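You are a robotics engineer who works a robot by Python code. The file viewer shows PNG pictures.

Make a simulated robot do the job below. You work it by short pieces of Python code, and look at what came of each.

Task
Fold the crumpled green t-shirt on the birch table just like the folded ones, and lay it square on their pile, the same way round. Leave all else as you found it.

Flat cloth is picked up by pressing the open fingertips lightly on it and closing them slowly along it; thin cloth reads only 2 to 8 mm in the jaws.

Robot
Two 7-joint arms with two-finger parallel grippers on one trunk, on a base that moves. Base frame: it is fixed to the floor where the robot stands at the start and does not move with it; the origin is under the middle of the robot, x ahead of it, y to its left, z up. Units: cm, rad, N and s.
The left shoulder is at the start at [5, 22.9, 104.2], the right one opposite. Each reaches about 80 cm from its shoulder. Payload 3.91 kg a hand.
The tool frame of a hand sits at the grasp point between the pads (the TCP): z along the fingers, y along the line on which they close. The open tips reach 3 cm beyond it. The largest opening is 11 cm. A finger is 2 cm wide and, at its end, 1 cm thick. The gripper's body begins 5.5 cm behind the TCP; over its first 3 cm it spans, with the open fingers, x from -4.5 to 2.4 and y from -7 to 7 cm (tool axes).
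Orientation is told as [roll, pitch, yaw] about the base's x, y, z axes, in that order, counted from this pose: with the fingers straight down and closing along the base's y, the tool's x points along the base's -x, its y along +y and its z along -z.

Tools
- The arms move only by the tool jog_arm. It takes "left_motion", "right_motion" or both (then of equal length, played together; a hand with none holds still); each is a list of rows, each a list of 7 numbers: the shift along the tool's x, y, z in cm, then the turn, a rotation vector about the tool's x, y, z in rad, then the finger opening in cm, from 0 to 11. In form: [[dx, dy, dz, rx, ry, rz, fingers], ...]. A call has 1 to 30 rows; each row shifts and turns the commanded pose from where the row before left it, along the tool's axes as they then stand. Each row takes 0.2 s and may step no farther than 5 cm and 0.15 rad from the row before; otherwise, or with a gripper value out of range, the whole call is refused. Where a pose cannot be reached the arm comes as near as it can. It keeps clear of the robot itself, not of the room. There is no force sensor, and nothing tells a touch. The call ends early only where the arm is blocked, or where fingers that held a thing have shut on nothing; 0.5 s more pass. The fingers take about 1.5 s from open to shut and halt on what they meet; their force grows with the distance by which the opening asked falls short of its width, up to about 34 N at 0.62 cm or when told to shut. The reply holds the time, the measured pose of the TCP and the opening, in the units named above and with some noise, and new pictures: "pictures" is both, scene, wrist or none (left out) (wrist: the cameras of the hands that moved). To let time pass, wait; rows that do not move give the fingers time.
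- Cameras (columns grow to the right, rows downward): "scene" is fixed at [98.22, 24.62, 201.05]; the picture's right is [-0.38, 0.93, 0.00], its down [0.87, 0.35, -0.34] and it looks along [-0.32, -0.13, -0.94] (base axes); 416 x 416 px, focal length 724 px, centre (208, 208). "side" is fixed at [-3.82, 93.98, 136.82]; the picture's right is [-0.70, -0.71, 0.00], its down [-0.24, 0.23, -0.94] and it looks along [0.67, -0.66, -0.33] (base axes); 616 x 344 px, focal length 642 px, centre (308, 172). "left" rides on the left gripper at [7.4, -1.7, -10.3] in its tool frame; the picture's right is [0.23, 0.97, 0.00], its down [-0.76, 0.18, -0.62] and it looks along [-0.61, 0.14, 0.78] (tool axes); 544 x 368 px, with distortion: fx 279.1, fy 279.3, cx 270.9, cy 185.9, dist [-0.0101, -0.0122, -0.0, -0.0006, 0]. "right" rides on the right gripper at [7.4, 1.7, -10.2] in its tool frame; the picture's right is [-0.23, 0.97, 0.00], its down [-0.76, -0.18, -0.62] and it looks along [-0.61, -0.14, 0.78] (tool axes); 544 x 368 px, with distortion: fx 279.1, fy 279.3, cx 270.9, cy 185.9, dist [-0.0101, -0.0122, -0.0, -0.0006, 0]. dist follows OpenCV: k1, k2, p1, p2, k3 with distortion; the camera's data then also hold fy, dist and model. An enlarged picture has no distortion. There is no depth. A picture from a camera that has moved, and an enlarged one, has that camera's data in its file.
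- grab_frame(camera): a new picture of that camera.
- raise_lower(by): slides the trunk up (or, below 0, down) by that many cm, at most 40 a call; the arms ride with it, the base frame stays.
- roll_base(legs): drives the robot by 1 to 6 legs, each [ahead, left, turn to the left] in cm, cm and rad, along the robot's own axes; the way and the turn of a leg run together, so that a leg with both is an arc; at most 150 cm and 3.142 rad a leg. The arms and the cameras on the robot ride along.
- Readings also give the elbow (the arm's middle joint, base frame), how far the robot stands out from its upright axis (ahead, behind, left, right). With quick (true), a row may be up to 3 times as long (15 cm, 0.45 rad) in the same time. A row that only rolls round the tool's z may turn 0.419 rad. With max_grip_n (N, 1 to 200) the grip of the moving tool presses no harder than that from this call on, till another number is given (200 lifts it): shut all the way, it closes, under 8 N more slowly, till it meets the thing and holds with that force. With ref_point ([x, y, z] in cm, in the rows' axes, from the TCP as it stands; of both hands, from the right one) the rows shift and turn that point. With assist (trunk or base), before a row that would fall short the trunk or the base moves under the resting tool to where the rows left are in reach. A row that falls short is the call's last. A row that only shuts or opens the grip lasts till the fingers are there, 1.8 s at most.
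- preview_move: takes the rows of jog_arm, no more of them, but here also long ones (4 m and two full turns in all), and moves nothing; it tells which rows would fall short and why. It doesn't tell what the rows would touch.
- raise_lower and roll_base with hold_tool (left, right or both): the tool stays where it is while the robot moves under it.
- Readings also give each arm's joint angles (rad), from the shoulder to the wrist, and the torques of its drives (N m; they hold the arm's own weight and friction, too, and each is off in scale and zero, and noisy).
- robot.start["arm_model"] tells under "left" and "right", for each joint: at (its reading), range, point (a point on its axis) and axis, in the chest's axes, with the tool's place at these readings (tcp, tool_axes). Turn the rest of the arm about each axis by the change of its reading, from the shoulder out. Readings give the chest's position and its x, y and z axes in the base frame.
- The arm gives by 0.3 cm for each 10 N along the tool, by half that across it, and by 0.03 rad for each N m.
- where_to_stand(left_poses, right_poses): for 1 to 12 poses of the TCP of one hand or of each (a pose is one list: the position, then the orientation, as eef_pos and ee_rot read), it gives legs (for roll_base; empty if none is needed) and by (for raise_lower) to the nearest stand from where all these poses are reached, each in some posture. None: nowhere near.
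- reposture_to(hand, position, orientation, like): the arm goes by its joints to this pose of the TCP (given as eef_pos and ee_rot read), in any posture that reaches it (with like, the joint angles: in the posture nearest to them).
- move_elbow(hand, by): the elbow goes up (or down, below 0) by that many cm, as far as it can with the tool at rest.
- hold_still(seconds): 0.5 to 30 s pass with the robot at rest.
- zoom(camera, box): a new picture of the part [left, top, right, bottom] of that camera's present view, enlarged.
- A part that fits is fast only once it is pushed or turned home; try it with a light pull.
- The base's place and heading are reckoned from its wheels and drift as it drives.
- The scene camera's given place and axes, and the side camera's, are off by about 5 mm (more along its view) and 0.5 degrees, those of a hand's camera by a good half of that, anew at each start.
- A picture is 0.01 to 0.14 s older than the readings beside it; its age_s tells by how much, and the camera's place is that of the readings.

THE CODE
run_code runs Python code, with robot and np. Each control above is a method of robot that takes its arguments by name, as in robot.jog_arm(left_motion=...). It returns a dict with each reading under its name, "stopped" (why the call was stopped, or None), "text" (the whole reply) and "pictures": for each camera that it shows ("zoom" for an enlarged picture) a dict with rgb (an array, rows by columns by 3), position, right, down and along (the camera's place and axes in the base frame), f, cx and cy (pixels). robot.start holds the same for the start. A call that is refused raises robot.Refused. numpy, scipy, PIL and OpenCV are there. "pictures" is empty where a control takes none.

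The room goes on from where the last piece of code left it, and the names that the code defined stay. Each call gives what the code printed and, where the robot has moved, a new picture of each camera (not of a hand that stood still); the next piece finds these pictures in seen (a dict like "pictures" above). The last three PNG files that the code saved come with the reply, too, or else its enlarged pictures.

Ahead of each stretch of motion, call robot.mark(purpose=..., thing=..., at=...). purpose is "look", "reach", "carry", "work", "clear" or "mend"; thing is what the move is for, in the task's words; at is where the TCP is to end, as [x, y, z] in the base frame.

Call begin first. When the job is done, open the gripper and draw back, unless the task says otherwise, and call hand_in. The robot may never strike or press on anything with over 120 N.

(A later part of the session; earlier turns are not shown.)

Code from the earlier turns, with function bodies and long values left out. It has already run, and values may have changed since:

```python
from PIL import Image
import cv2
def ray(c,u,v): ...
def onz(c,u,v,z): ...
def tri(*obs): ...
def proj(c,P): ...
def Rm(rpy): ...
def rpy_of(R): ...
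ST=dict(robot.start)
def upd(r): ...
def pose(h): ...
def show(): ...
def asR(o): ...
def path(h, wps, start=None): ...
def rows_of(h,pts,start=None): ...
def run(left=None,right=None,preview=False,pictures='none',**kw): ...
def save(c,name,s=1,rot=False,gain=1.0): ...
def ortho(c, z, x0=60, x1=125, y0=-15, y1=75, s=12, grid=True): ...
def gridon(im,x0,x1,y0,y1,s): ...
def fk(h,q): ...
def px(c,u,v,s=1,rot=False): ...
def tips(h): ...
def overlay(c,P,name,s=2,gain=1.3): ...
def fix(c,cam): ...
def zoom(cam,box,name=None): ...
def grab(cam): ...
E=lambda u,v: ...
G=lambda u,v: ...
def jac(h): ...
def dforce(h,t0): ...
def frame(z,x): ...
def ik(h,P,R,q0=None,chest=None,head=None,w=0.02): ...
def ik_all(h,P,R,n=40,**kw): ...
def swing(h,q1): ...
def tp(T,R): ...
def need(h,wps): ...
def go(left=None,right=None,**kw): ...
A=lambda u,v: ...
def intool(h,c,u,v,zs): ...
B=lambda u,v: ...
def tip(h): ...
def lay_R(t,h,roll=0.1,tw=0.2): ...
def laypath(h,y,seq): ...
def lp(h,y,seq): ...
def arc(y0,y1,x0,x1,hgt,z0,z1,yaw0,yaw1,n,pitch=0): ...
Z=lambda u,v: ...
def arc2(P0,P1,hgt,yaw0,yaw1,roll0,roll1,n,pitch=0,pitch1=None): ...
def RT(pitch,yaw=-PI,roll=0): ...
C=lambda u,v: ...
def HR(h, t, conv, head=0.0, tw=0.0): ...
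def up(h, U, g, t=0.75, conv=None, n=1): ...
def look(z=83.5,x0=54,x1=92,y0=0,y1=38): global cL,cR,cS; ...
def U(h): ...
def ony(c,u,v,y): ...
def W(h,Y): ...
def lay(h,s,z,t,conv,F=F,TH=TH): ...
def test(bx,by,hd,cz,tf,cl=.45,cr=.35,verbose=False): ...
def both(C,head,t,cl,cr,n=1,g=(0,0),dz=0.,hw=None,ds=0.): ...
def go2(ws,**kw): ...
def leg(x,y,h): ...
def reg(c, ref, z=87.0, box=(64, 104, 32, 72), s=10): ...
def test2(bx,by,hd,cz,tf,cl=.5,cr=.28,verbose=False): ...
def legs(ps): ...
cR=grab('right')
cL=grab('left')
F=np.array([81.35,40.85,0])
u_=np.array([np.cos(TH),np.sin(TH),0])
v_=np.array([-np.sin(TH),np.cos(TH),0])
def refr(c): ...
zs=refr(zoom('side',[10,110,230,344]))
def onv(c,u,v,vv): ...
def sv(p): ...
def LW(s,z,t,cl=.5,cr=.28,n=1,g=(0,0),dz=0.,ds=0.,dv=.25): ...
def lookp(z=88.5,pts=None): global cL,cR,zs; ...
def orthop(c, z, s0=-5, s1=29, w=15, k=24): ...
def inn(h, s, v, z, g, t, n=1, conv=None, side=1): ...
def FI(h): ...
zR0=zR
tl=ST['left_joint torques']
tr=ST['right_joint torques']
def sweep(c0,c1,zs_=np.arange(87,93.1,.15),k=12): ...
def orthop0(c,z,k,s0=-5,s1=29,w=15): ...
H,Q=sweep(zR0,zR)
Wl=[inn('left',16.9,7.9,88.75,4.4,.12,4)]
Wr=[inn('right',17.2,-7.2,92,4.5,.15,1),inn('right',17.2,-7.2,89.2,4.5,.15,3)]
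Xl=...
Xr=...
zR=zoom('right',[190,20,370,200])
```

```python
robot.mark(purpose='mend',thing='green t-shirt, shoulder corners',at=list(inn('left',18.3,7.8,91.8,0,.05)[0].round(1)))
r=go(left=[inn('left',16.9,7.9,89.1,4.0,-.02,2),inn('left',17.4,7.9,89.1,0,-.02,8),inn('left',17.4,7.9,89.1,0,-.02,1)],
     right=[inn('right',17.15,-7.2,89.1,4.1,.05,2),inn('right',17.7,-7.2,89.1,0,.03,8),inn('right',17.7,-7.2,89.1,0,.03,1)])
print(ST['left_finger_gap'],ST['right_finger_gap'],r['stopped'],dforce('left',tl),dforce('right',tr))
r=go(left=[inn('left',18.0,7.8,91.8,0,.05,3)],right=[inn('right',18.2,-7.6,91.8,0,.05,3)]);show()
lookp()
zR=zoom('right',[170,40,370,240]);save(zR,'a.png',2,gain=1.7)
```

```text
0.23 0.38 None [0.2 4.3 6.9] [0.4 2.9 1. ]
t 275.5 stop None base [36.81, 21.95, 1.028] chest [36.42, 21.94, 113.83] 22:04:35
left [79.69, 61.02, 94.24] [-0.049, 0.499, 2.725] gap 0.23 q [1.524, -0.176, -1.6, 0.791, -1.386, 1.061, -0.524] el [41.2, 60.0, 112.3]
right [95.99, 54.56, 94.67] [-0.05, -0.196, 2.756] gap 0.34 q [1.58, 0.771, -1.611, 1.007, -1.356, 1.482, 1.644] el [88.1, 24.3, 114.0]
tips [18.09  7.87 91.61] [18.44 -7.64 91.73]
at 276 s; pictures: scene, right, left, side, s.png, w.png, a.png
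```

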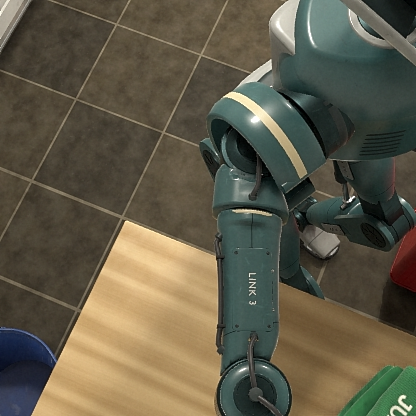

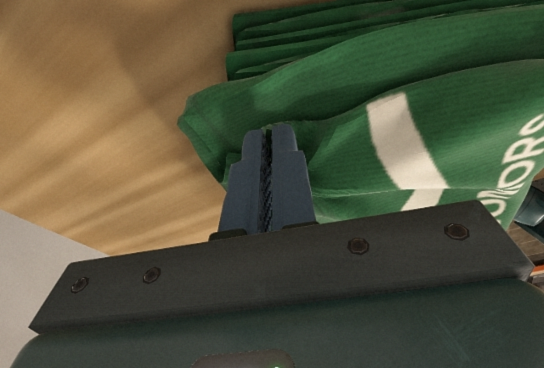

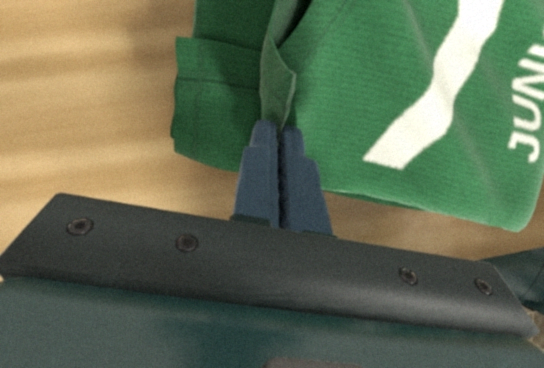

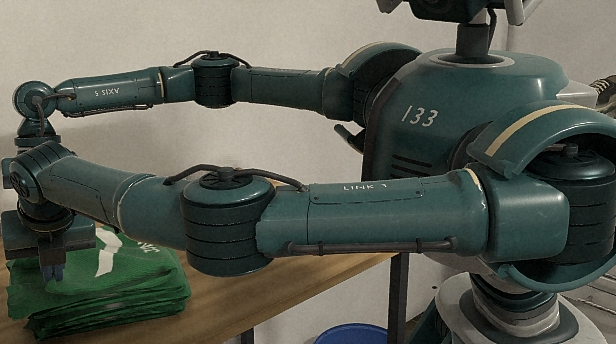

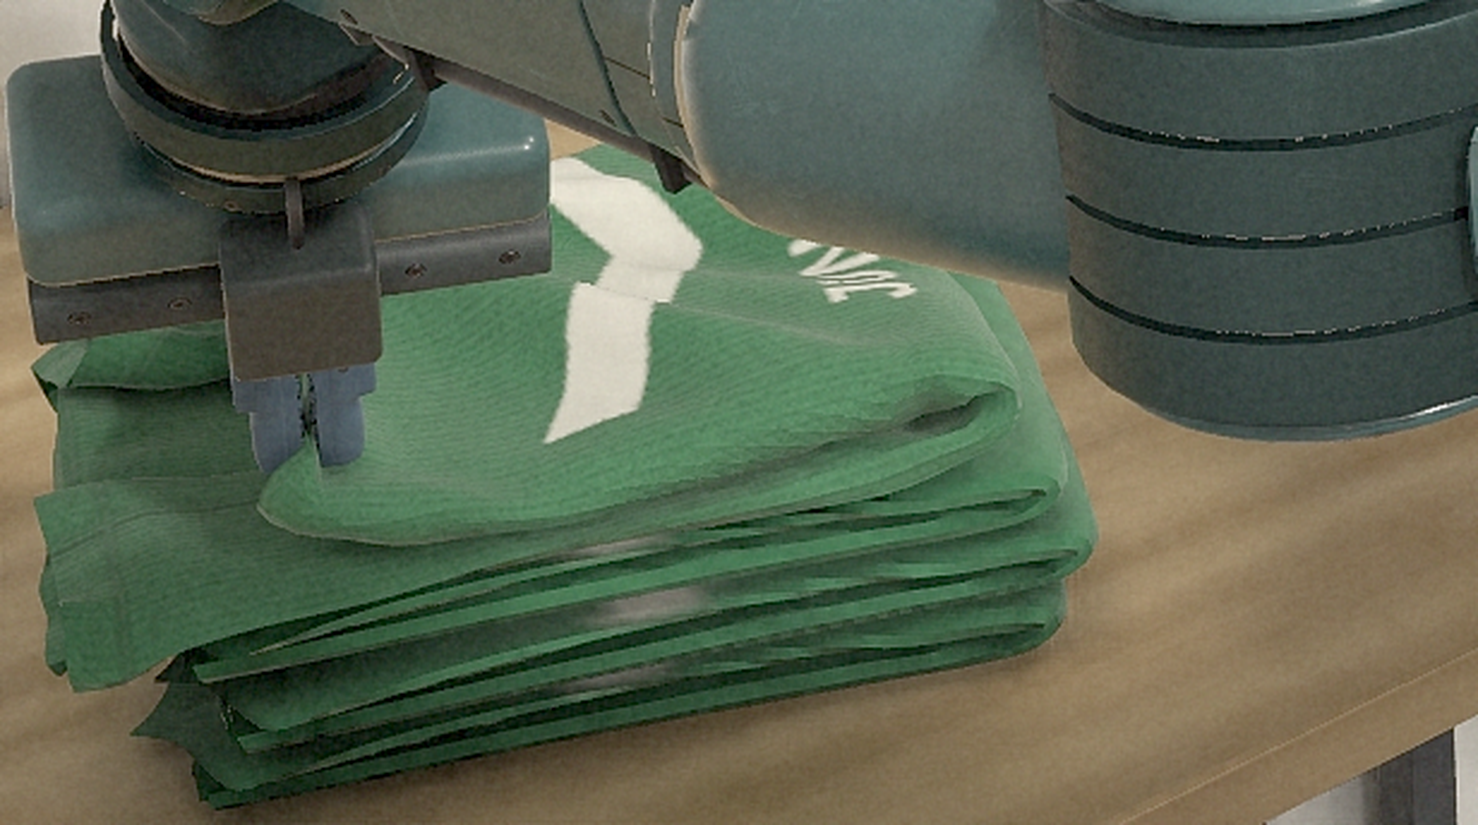

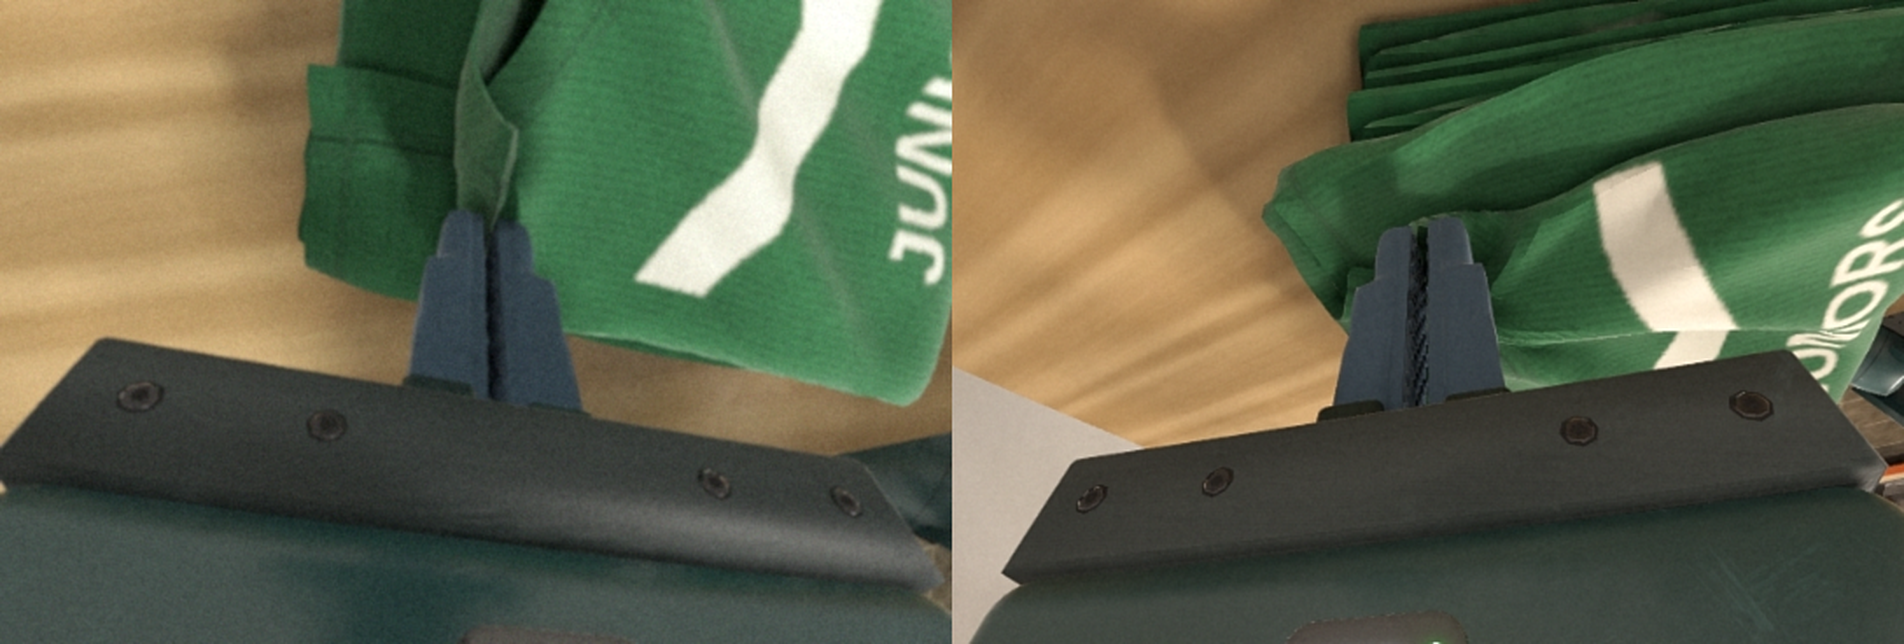

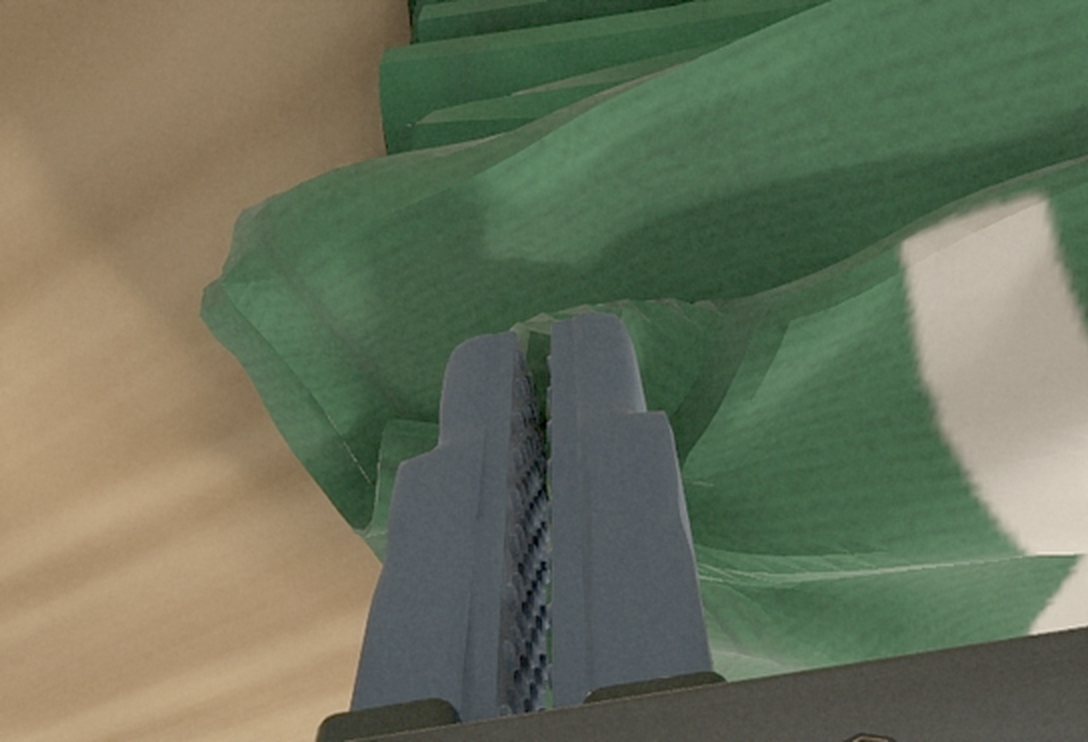

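```python
Image.fromarray(np.hstack([orthop(cL,90.7),orthop(cR,90.7)])).save('a.png')
zc=refr(zoom('scene',[300,330,416,416]));save(zc,'b.png',1.5,gain=1.4)
Image.fromarray(np.hstack([orthop(zs,90.7),orthop(zc,90.)])).save('c.png')
print(sv(cL['position']),sv(cR['position']))
```

```text
[ 19.16   7.77 106.84] [ 16.19 -17.42 103.26]
at 276 s; pictures: a.png, b.png, c.png
```

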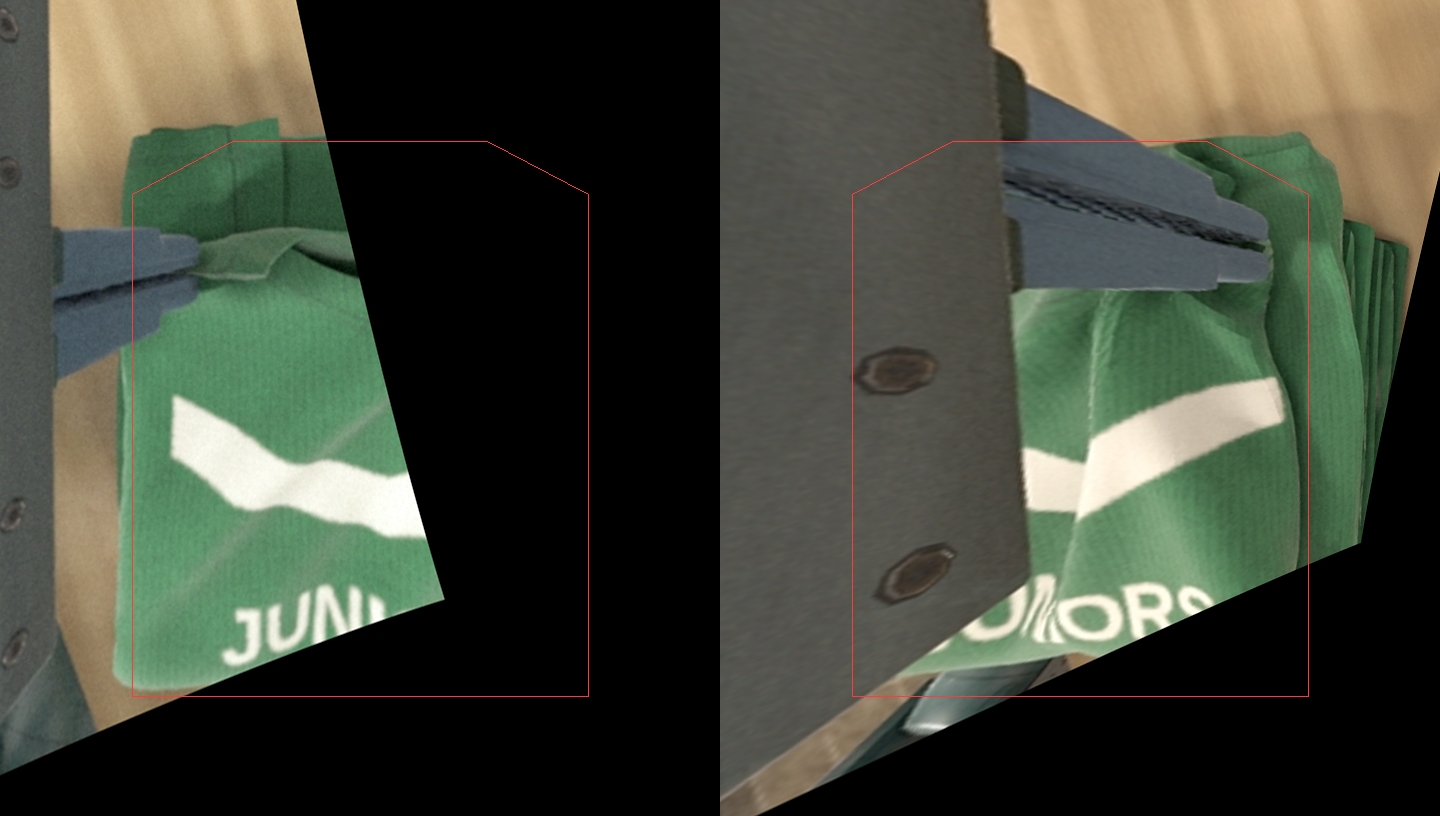

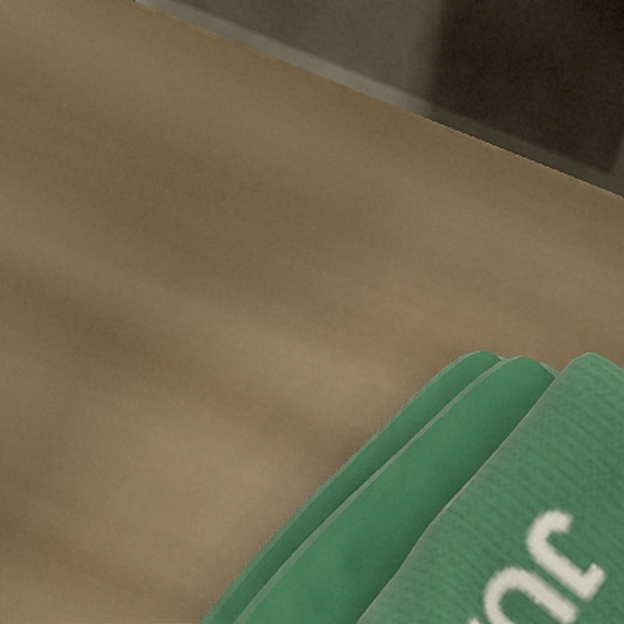

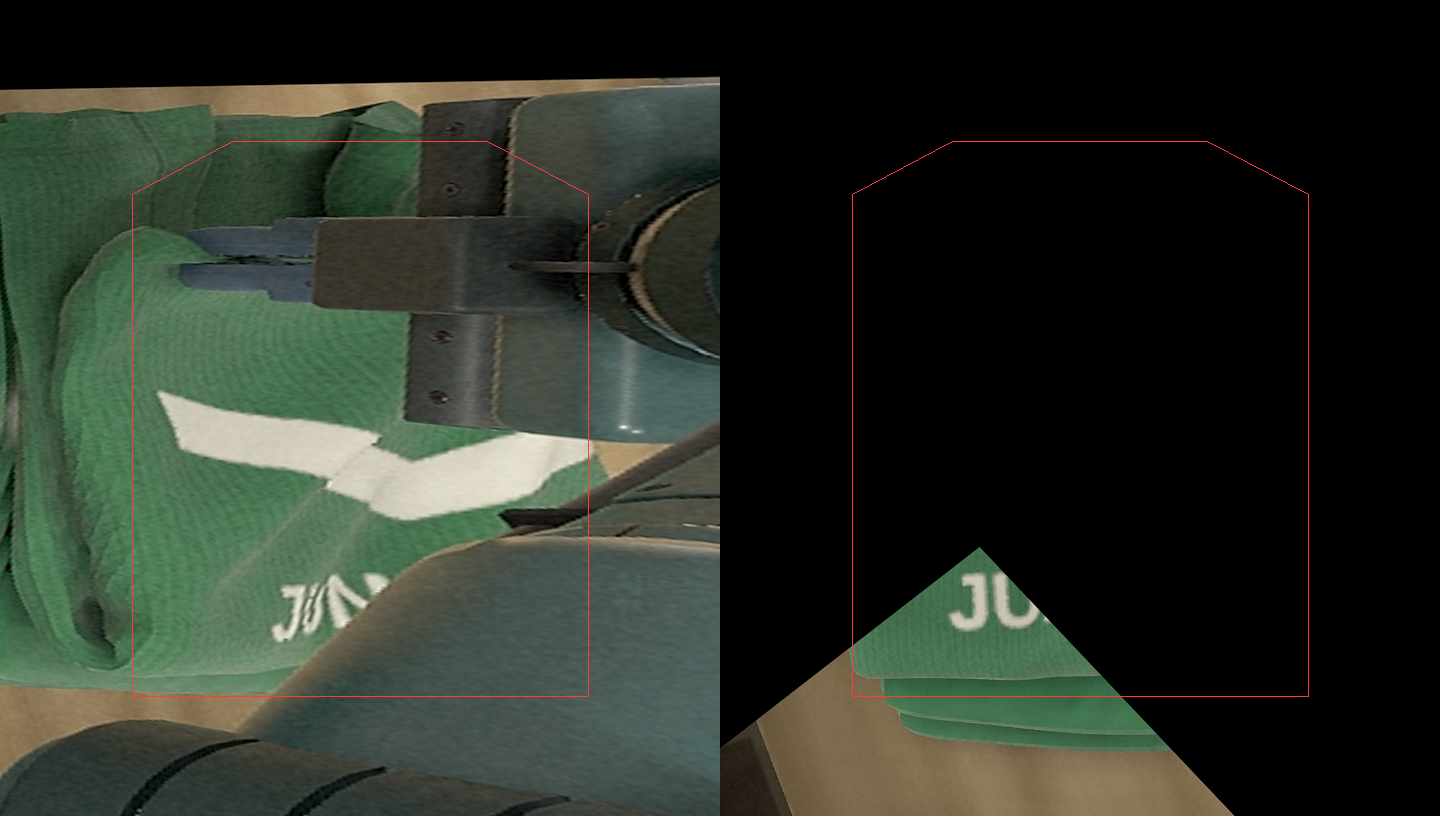

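```python
Wl=[inn('left',20.3,7.6,91.5,0,.1,4),inn('left',21.0,7.6,89.9,0,.1,3)];Wr=[inn('right',19.6,-8.5,91.6,0,0,4),inn('right',20.2,-8.7,90.1,0,-.1,3)]
go(left=Wl,right=Wr,preview=True)
robot.mark(purpose='mend',thing='green t-shirt, shoulder corners',at=list(Wl[-1][0].round(1)))
r=go(left=Wl,right=Wr);show();lookp()
Image.fromarray(np.hstack([orthop(cL,90.7),orthop(cR,90.7)])).save('a.png')
```

```text
every row is in reach
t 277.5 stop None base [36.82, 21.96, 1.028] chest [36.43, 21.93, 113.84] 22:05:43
left [81.14, 63.67, 92.51] [-0.121, 0.499, 2.688] gap 0.23 q [1.485, -0.262, -1.595, 0.578, -1.393, 1.033, -0.679] el [43.01, 58.01, 111.32]
right [97.86, 56.36, 92.97] [0.096, -0.202, 2.726] gap 0.34 q [1.543, 0.463, -1.63, 0.412, -1.333, 1.651, 1.386] el [83.7, 32.79, 112.91]
tips [21.25  7.55 89.9 ] [20.4  -8.65 90.04]
at 278 s; pictures: scene, right, left, side, s.png, w.png, a.png
```

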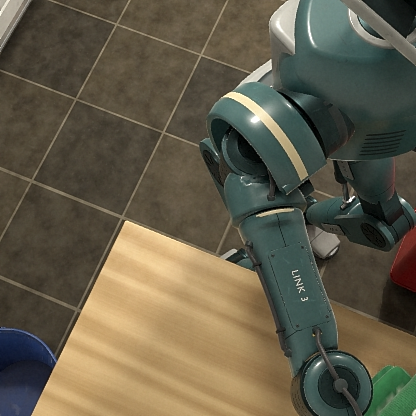

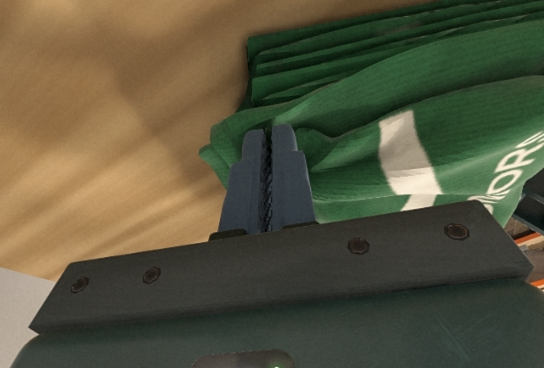

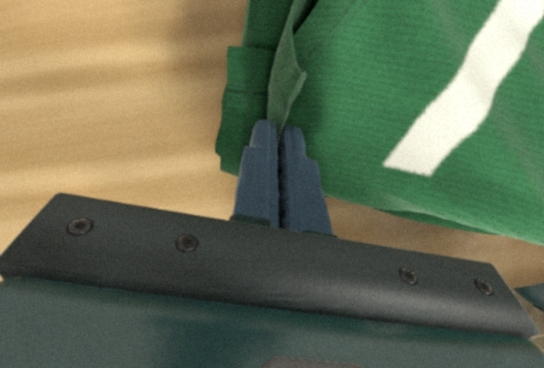

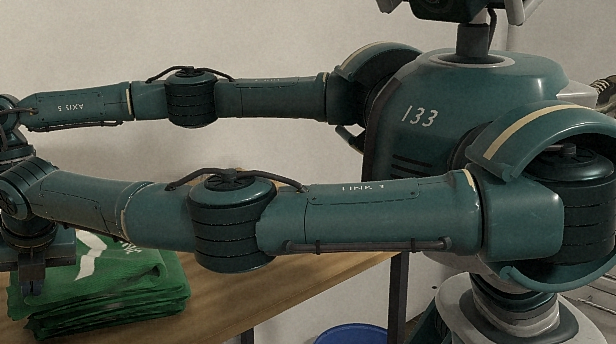

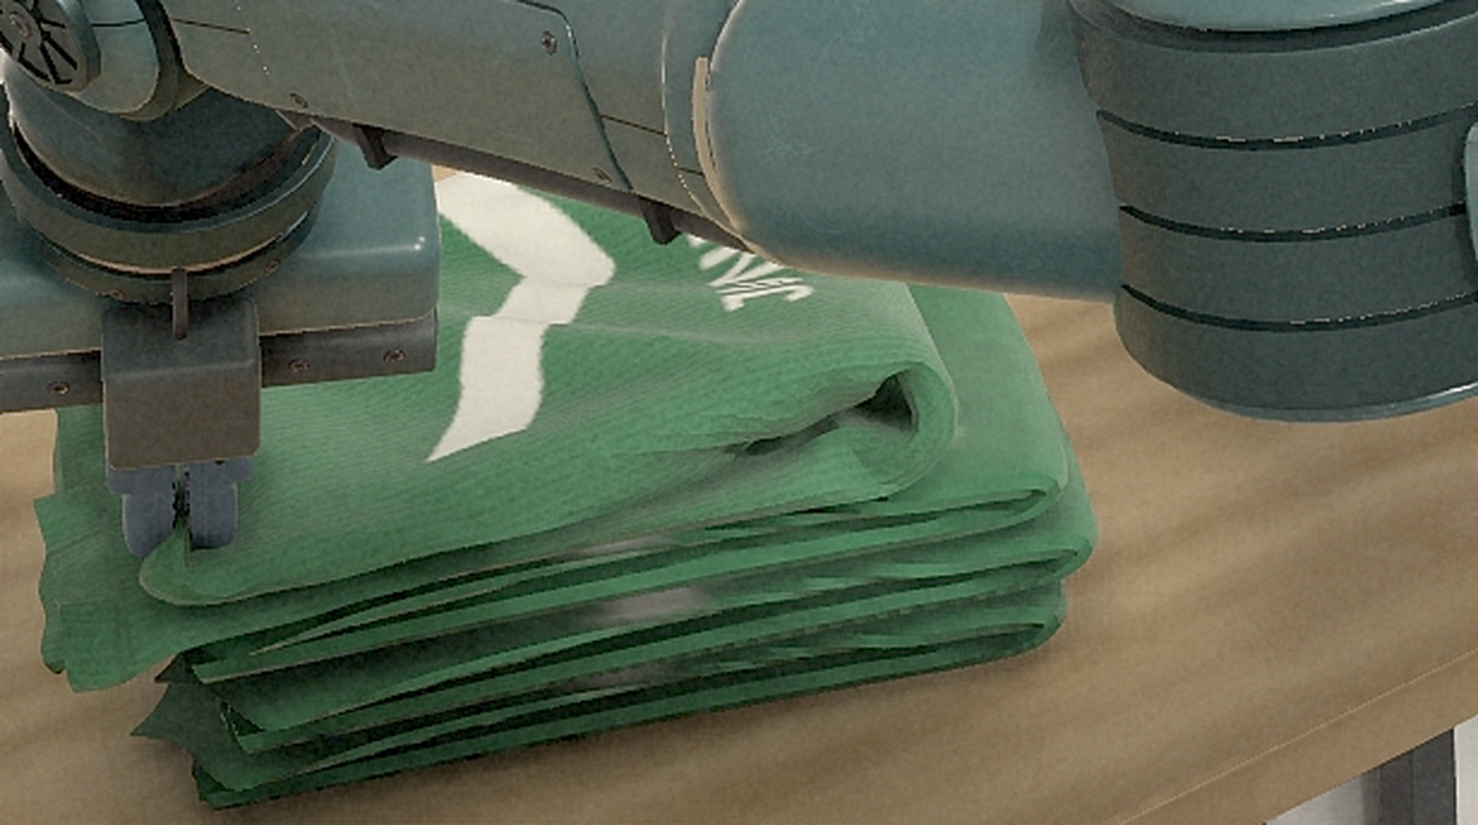

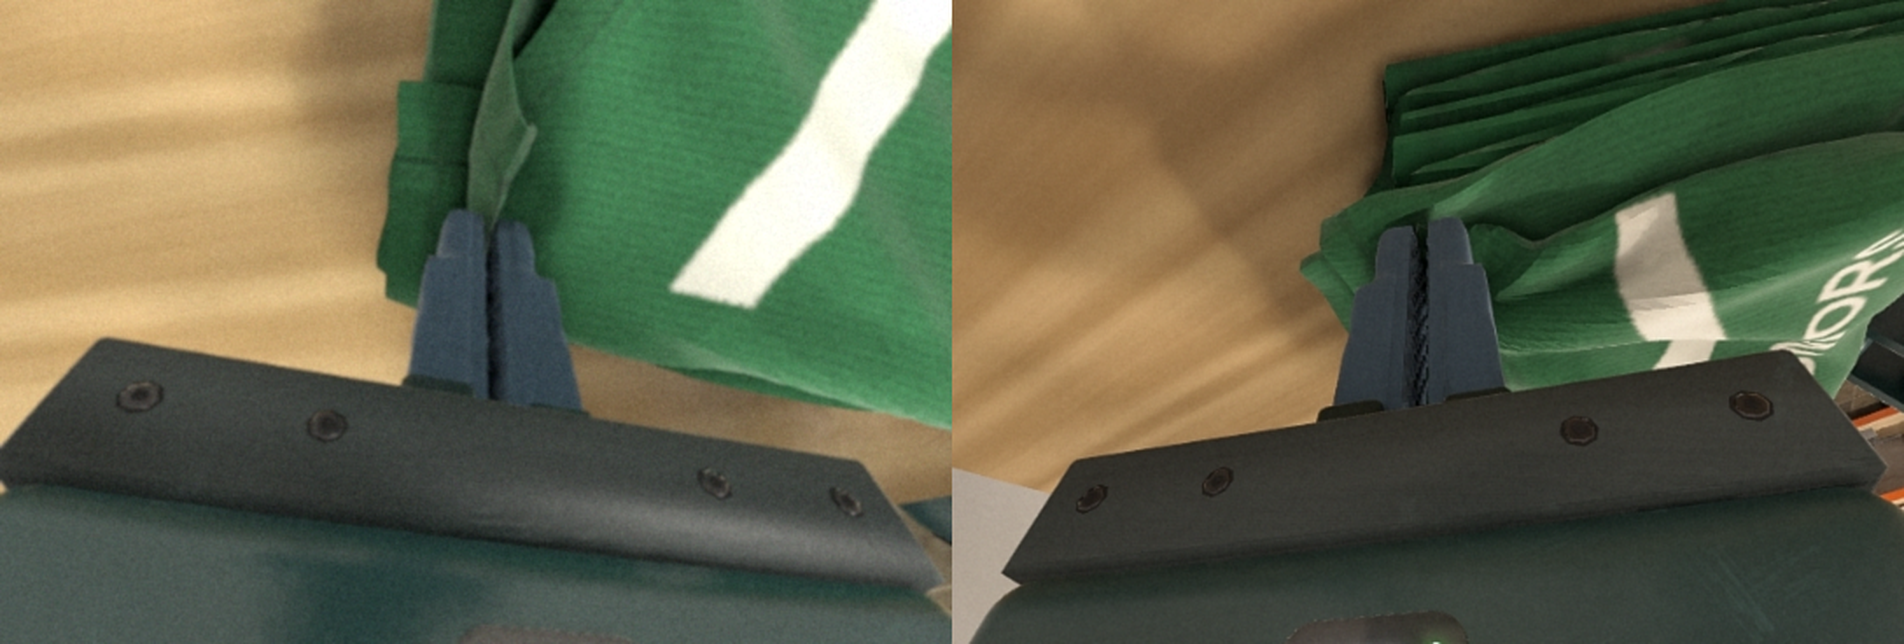

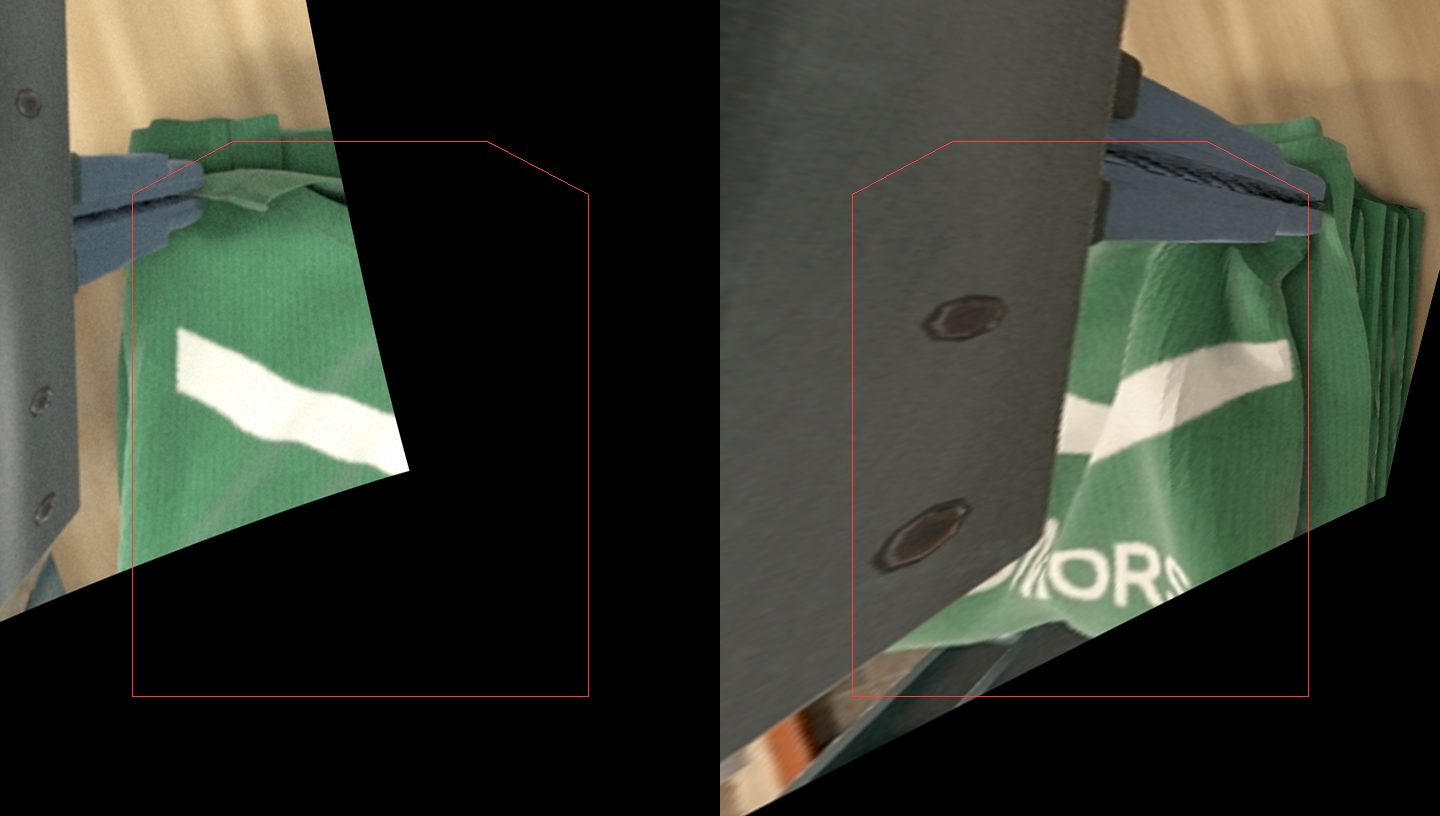

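```python
Wl=[inn('left',20.7,7.6,90.1,2,.12,2),inn('left',20.3,7.6,90.8,4,.15,3),inn('left',19,7.6,96,5,.15,3)]
Wr=[inn('right',19.9,-8.7,90.3,2,-.05,2),inn('right',19.6,-8.7,91,4,0,3),inn('right',18.5,-8.3,96,5,.03,3)]
go(left=Wl,right=Wr,preview=True)
robot.mark(purpose='clear',thing='green t-shirt, shoulder corners',at=list(Wl[-1][0].round(1)))
r=go(left=Wl,right=Wr);show();lookp()
Image.fromarray(np.hstack([orthop(cL,90.7),orthop(cR,90.7)])).save('a.png')
```

```text
every row is in reach
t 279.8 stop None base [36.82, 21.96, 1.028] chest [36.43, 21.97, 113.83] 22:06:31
left [81.18, 63.82, 98.93] [-0.164, 0.494, 2.667] gap 5.05 q [1.604, -0.234, -1.573, 0.651, -1.389, 1.094, -0.614] el [42.51, 58.8, 114.8]
right [97.77, 56.77, 99.06] [-0.025, -0.2, 2.752] gap 4.98 q [1.649, 0.607, -1.6, 0.691, -1.339, 1.618, 1.515] el [86.1, 28.91, 115.9]
tips [21.51  7.58 96.32] [21.09 -8.42 96.12]
at 280 s; pictures: scene, right, left, side, s.png, w.png, a.png
```

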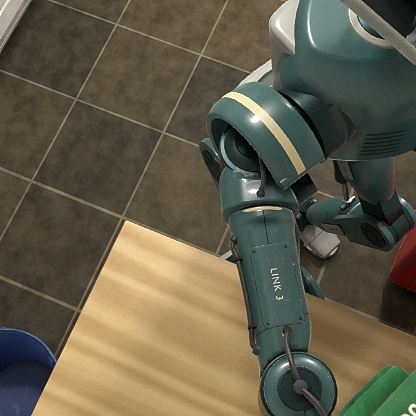

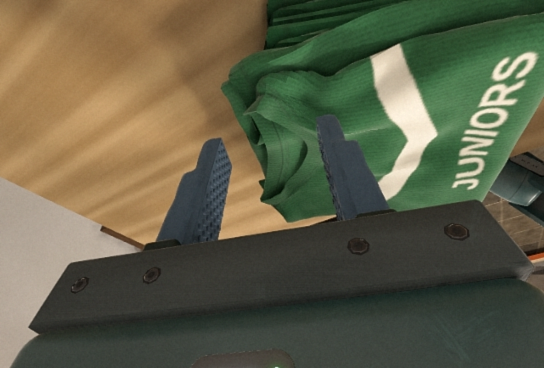

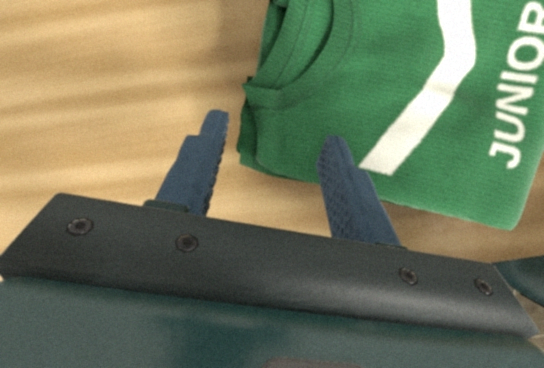

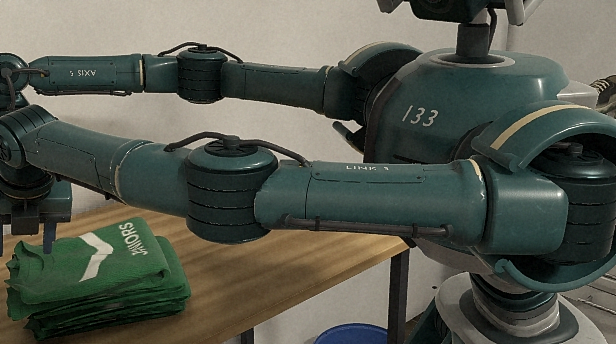

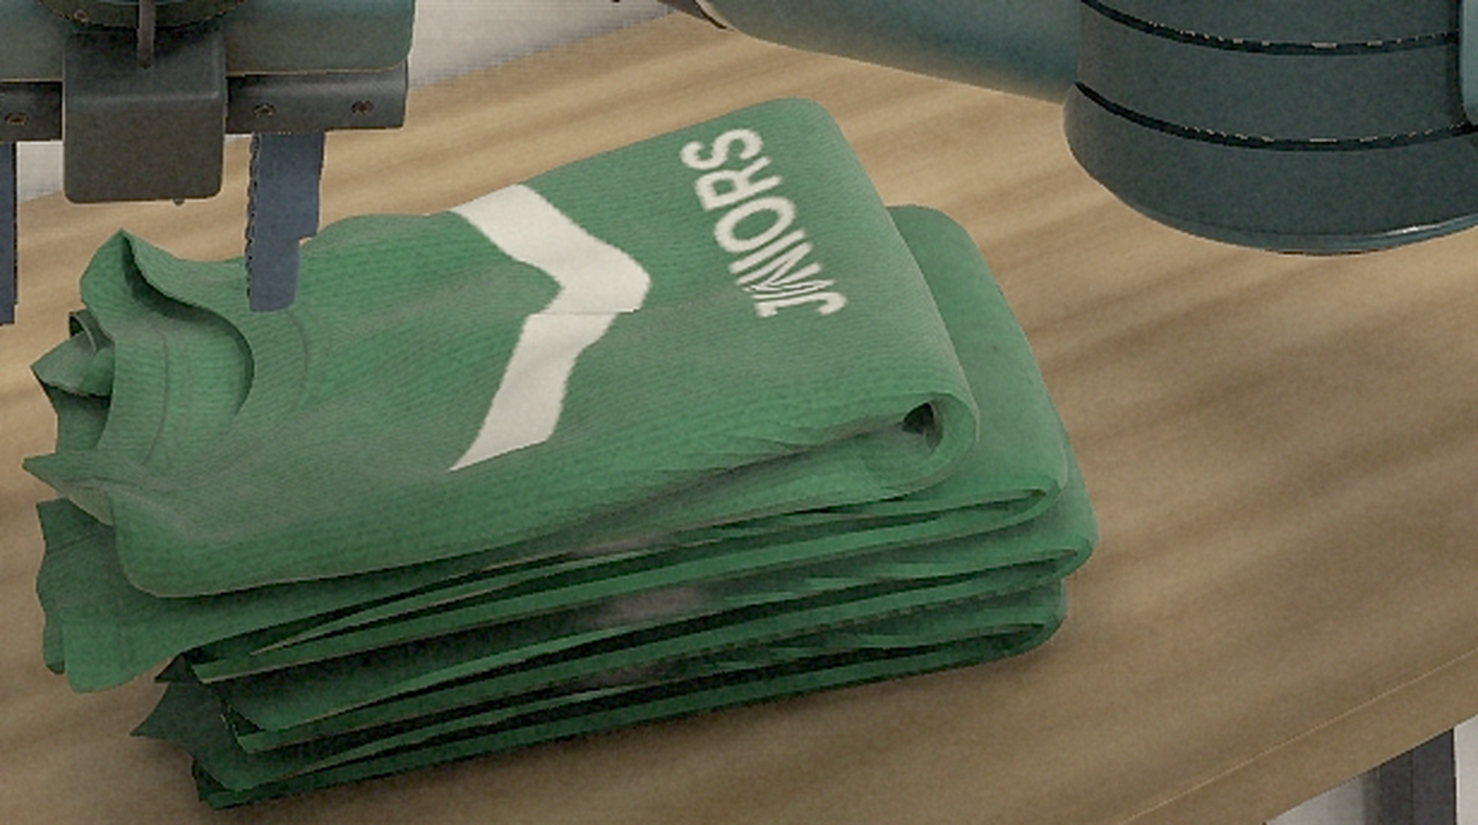

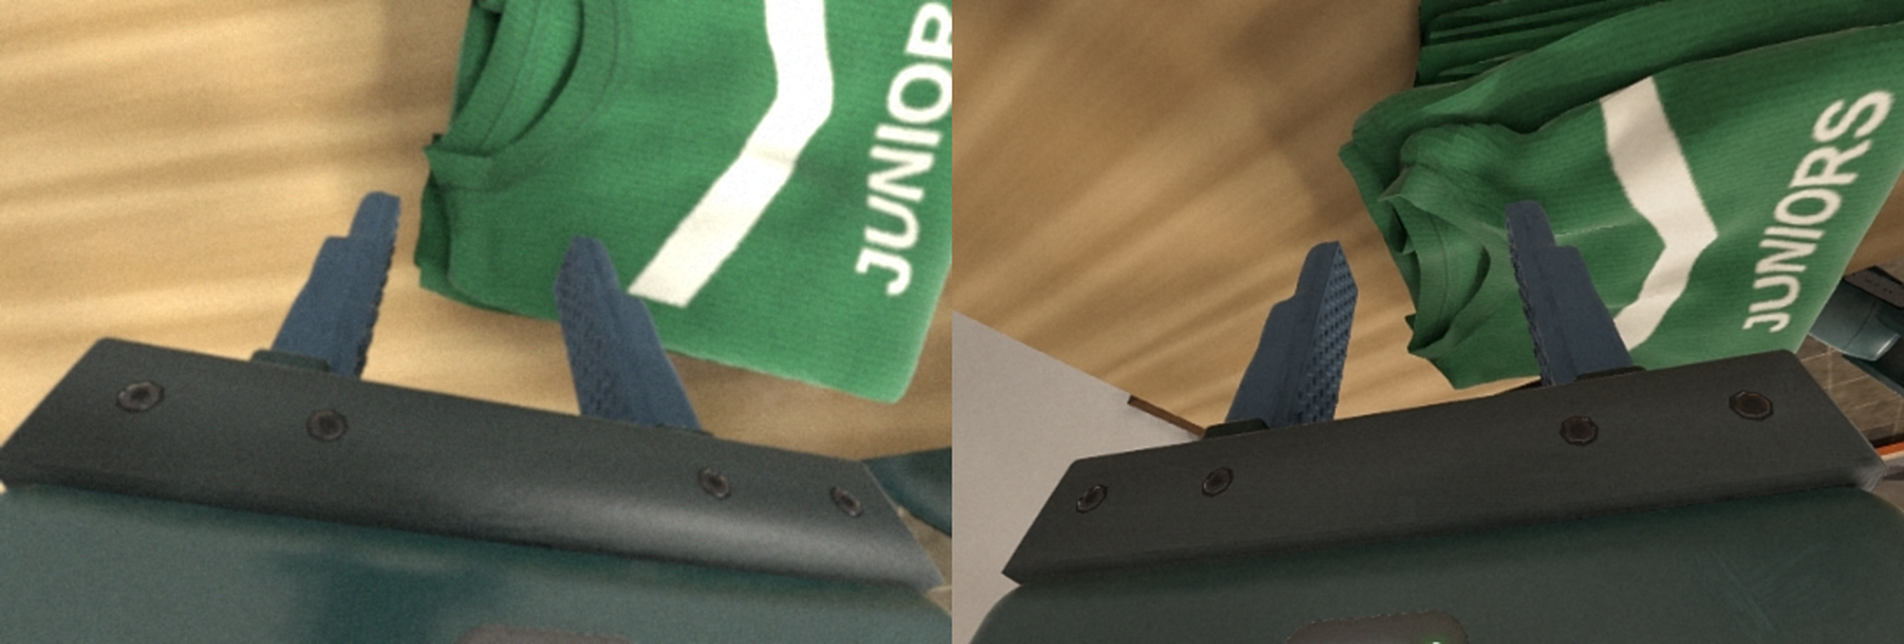

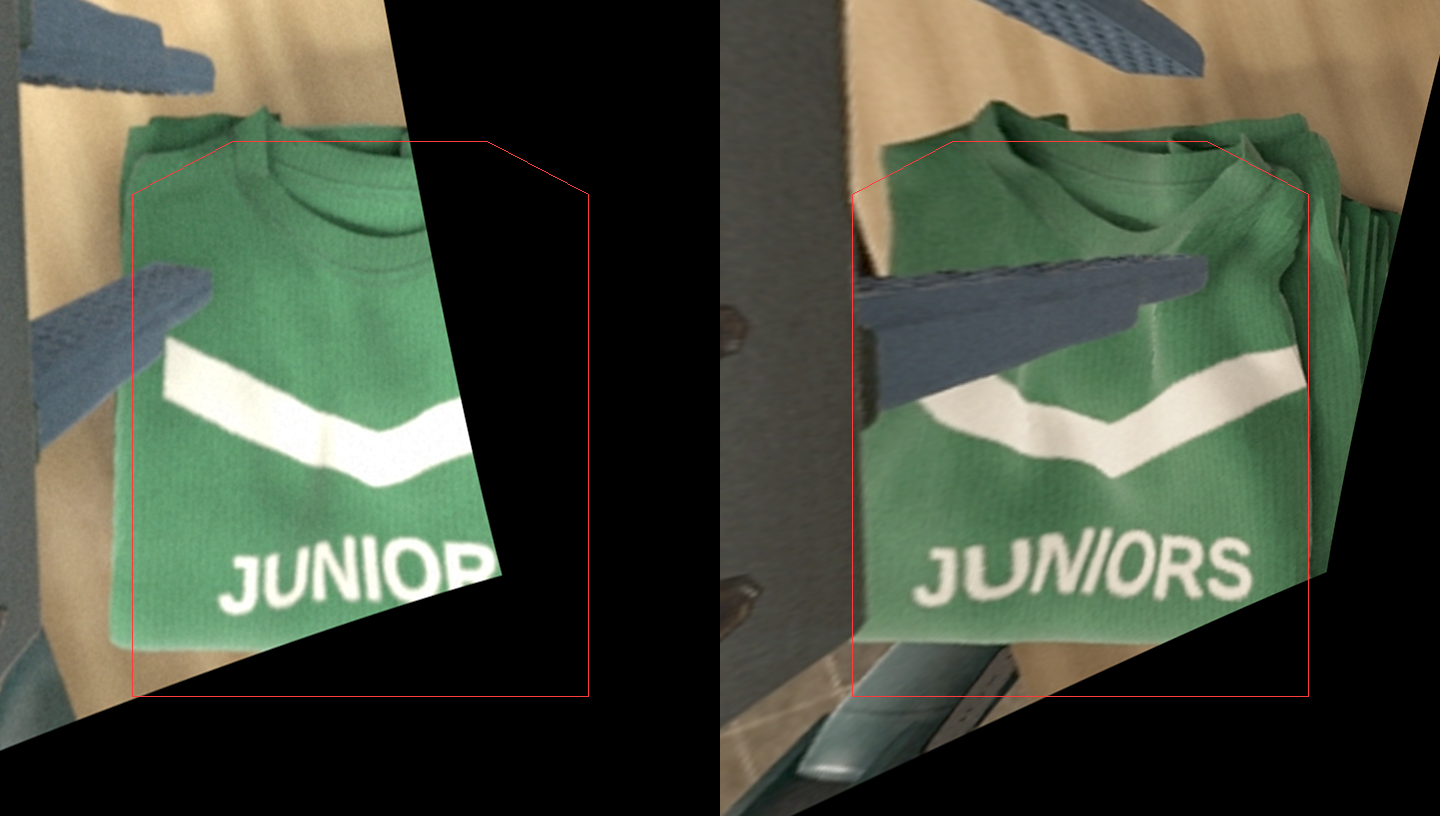

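```python
CV={'left':.33,'right':.15}
Wl=[inn('left',7,7.2,95.5,1.5,.03,4),inn('left',4.4,7.2,93.5,0.,0,2)];Wr=[inn('right',7,-7,95.8,1.5,0.02,4),inn('right',4.9,-7,94,0.,0,2)]
Xl=[inn('left',4.4,7.2,89.8,0,0,4)];Xr=[inn('right',4.9,-7,89.7,0,0,4)]
go(left=Wl+Xl+[inn('left',2.4,7.2,89,0,0,2)],right=Wr+Xr+[inn('right',2.4,-7,89,0,0,2)],preview=True)
robot.mark(purpose='mend',thing='green t-shirt, fold end',at=list(Xl[-1][0].round(1)))
r=go(left=Wl,right=Wr);show();lookp()
tl=ST['left_joint torques'];tr=ST['right_joint torques']
Image.fromarray(np.hstack([orthop(cL,90.),orthop(cR,90.)])).save('a.png')
```

```text
every row is in reach
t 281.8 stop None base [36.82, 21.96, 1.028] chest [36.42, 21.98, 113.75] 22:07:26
left [75.56, 48.35, 96.37] [-0.007, 0.326, 2.744] gap 0.0 q [1.67, -0.185, -1.674, 1.236, -1.438, 1.162, -0.017] el [41.3, 59.81, 116.62]
right [90.1, 42.76, 96.95] [-0.007, -0.148, 2.747] gap 0.0 q [1.693, 1.183, -1.663, 1.688, -1.386, 1.527, 1.925] el [89.5, 11.69, 115.18]
tips [ 4.71  7.27 93.53] [ 5.16 -6.89 93.98]
at 282 s; pictures: scene, right, left, side, s.png, w.png, a.png
```

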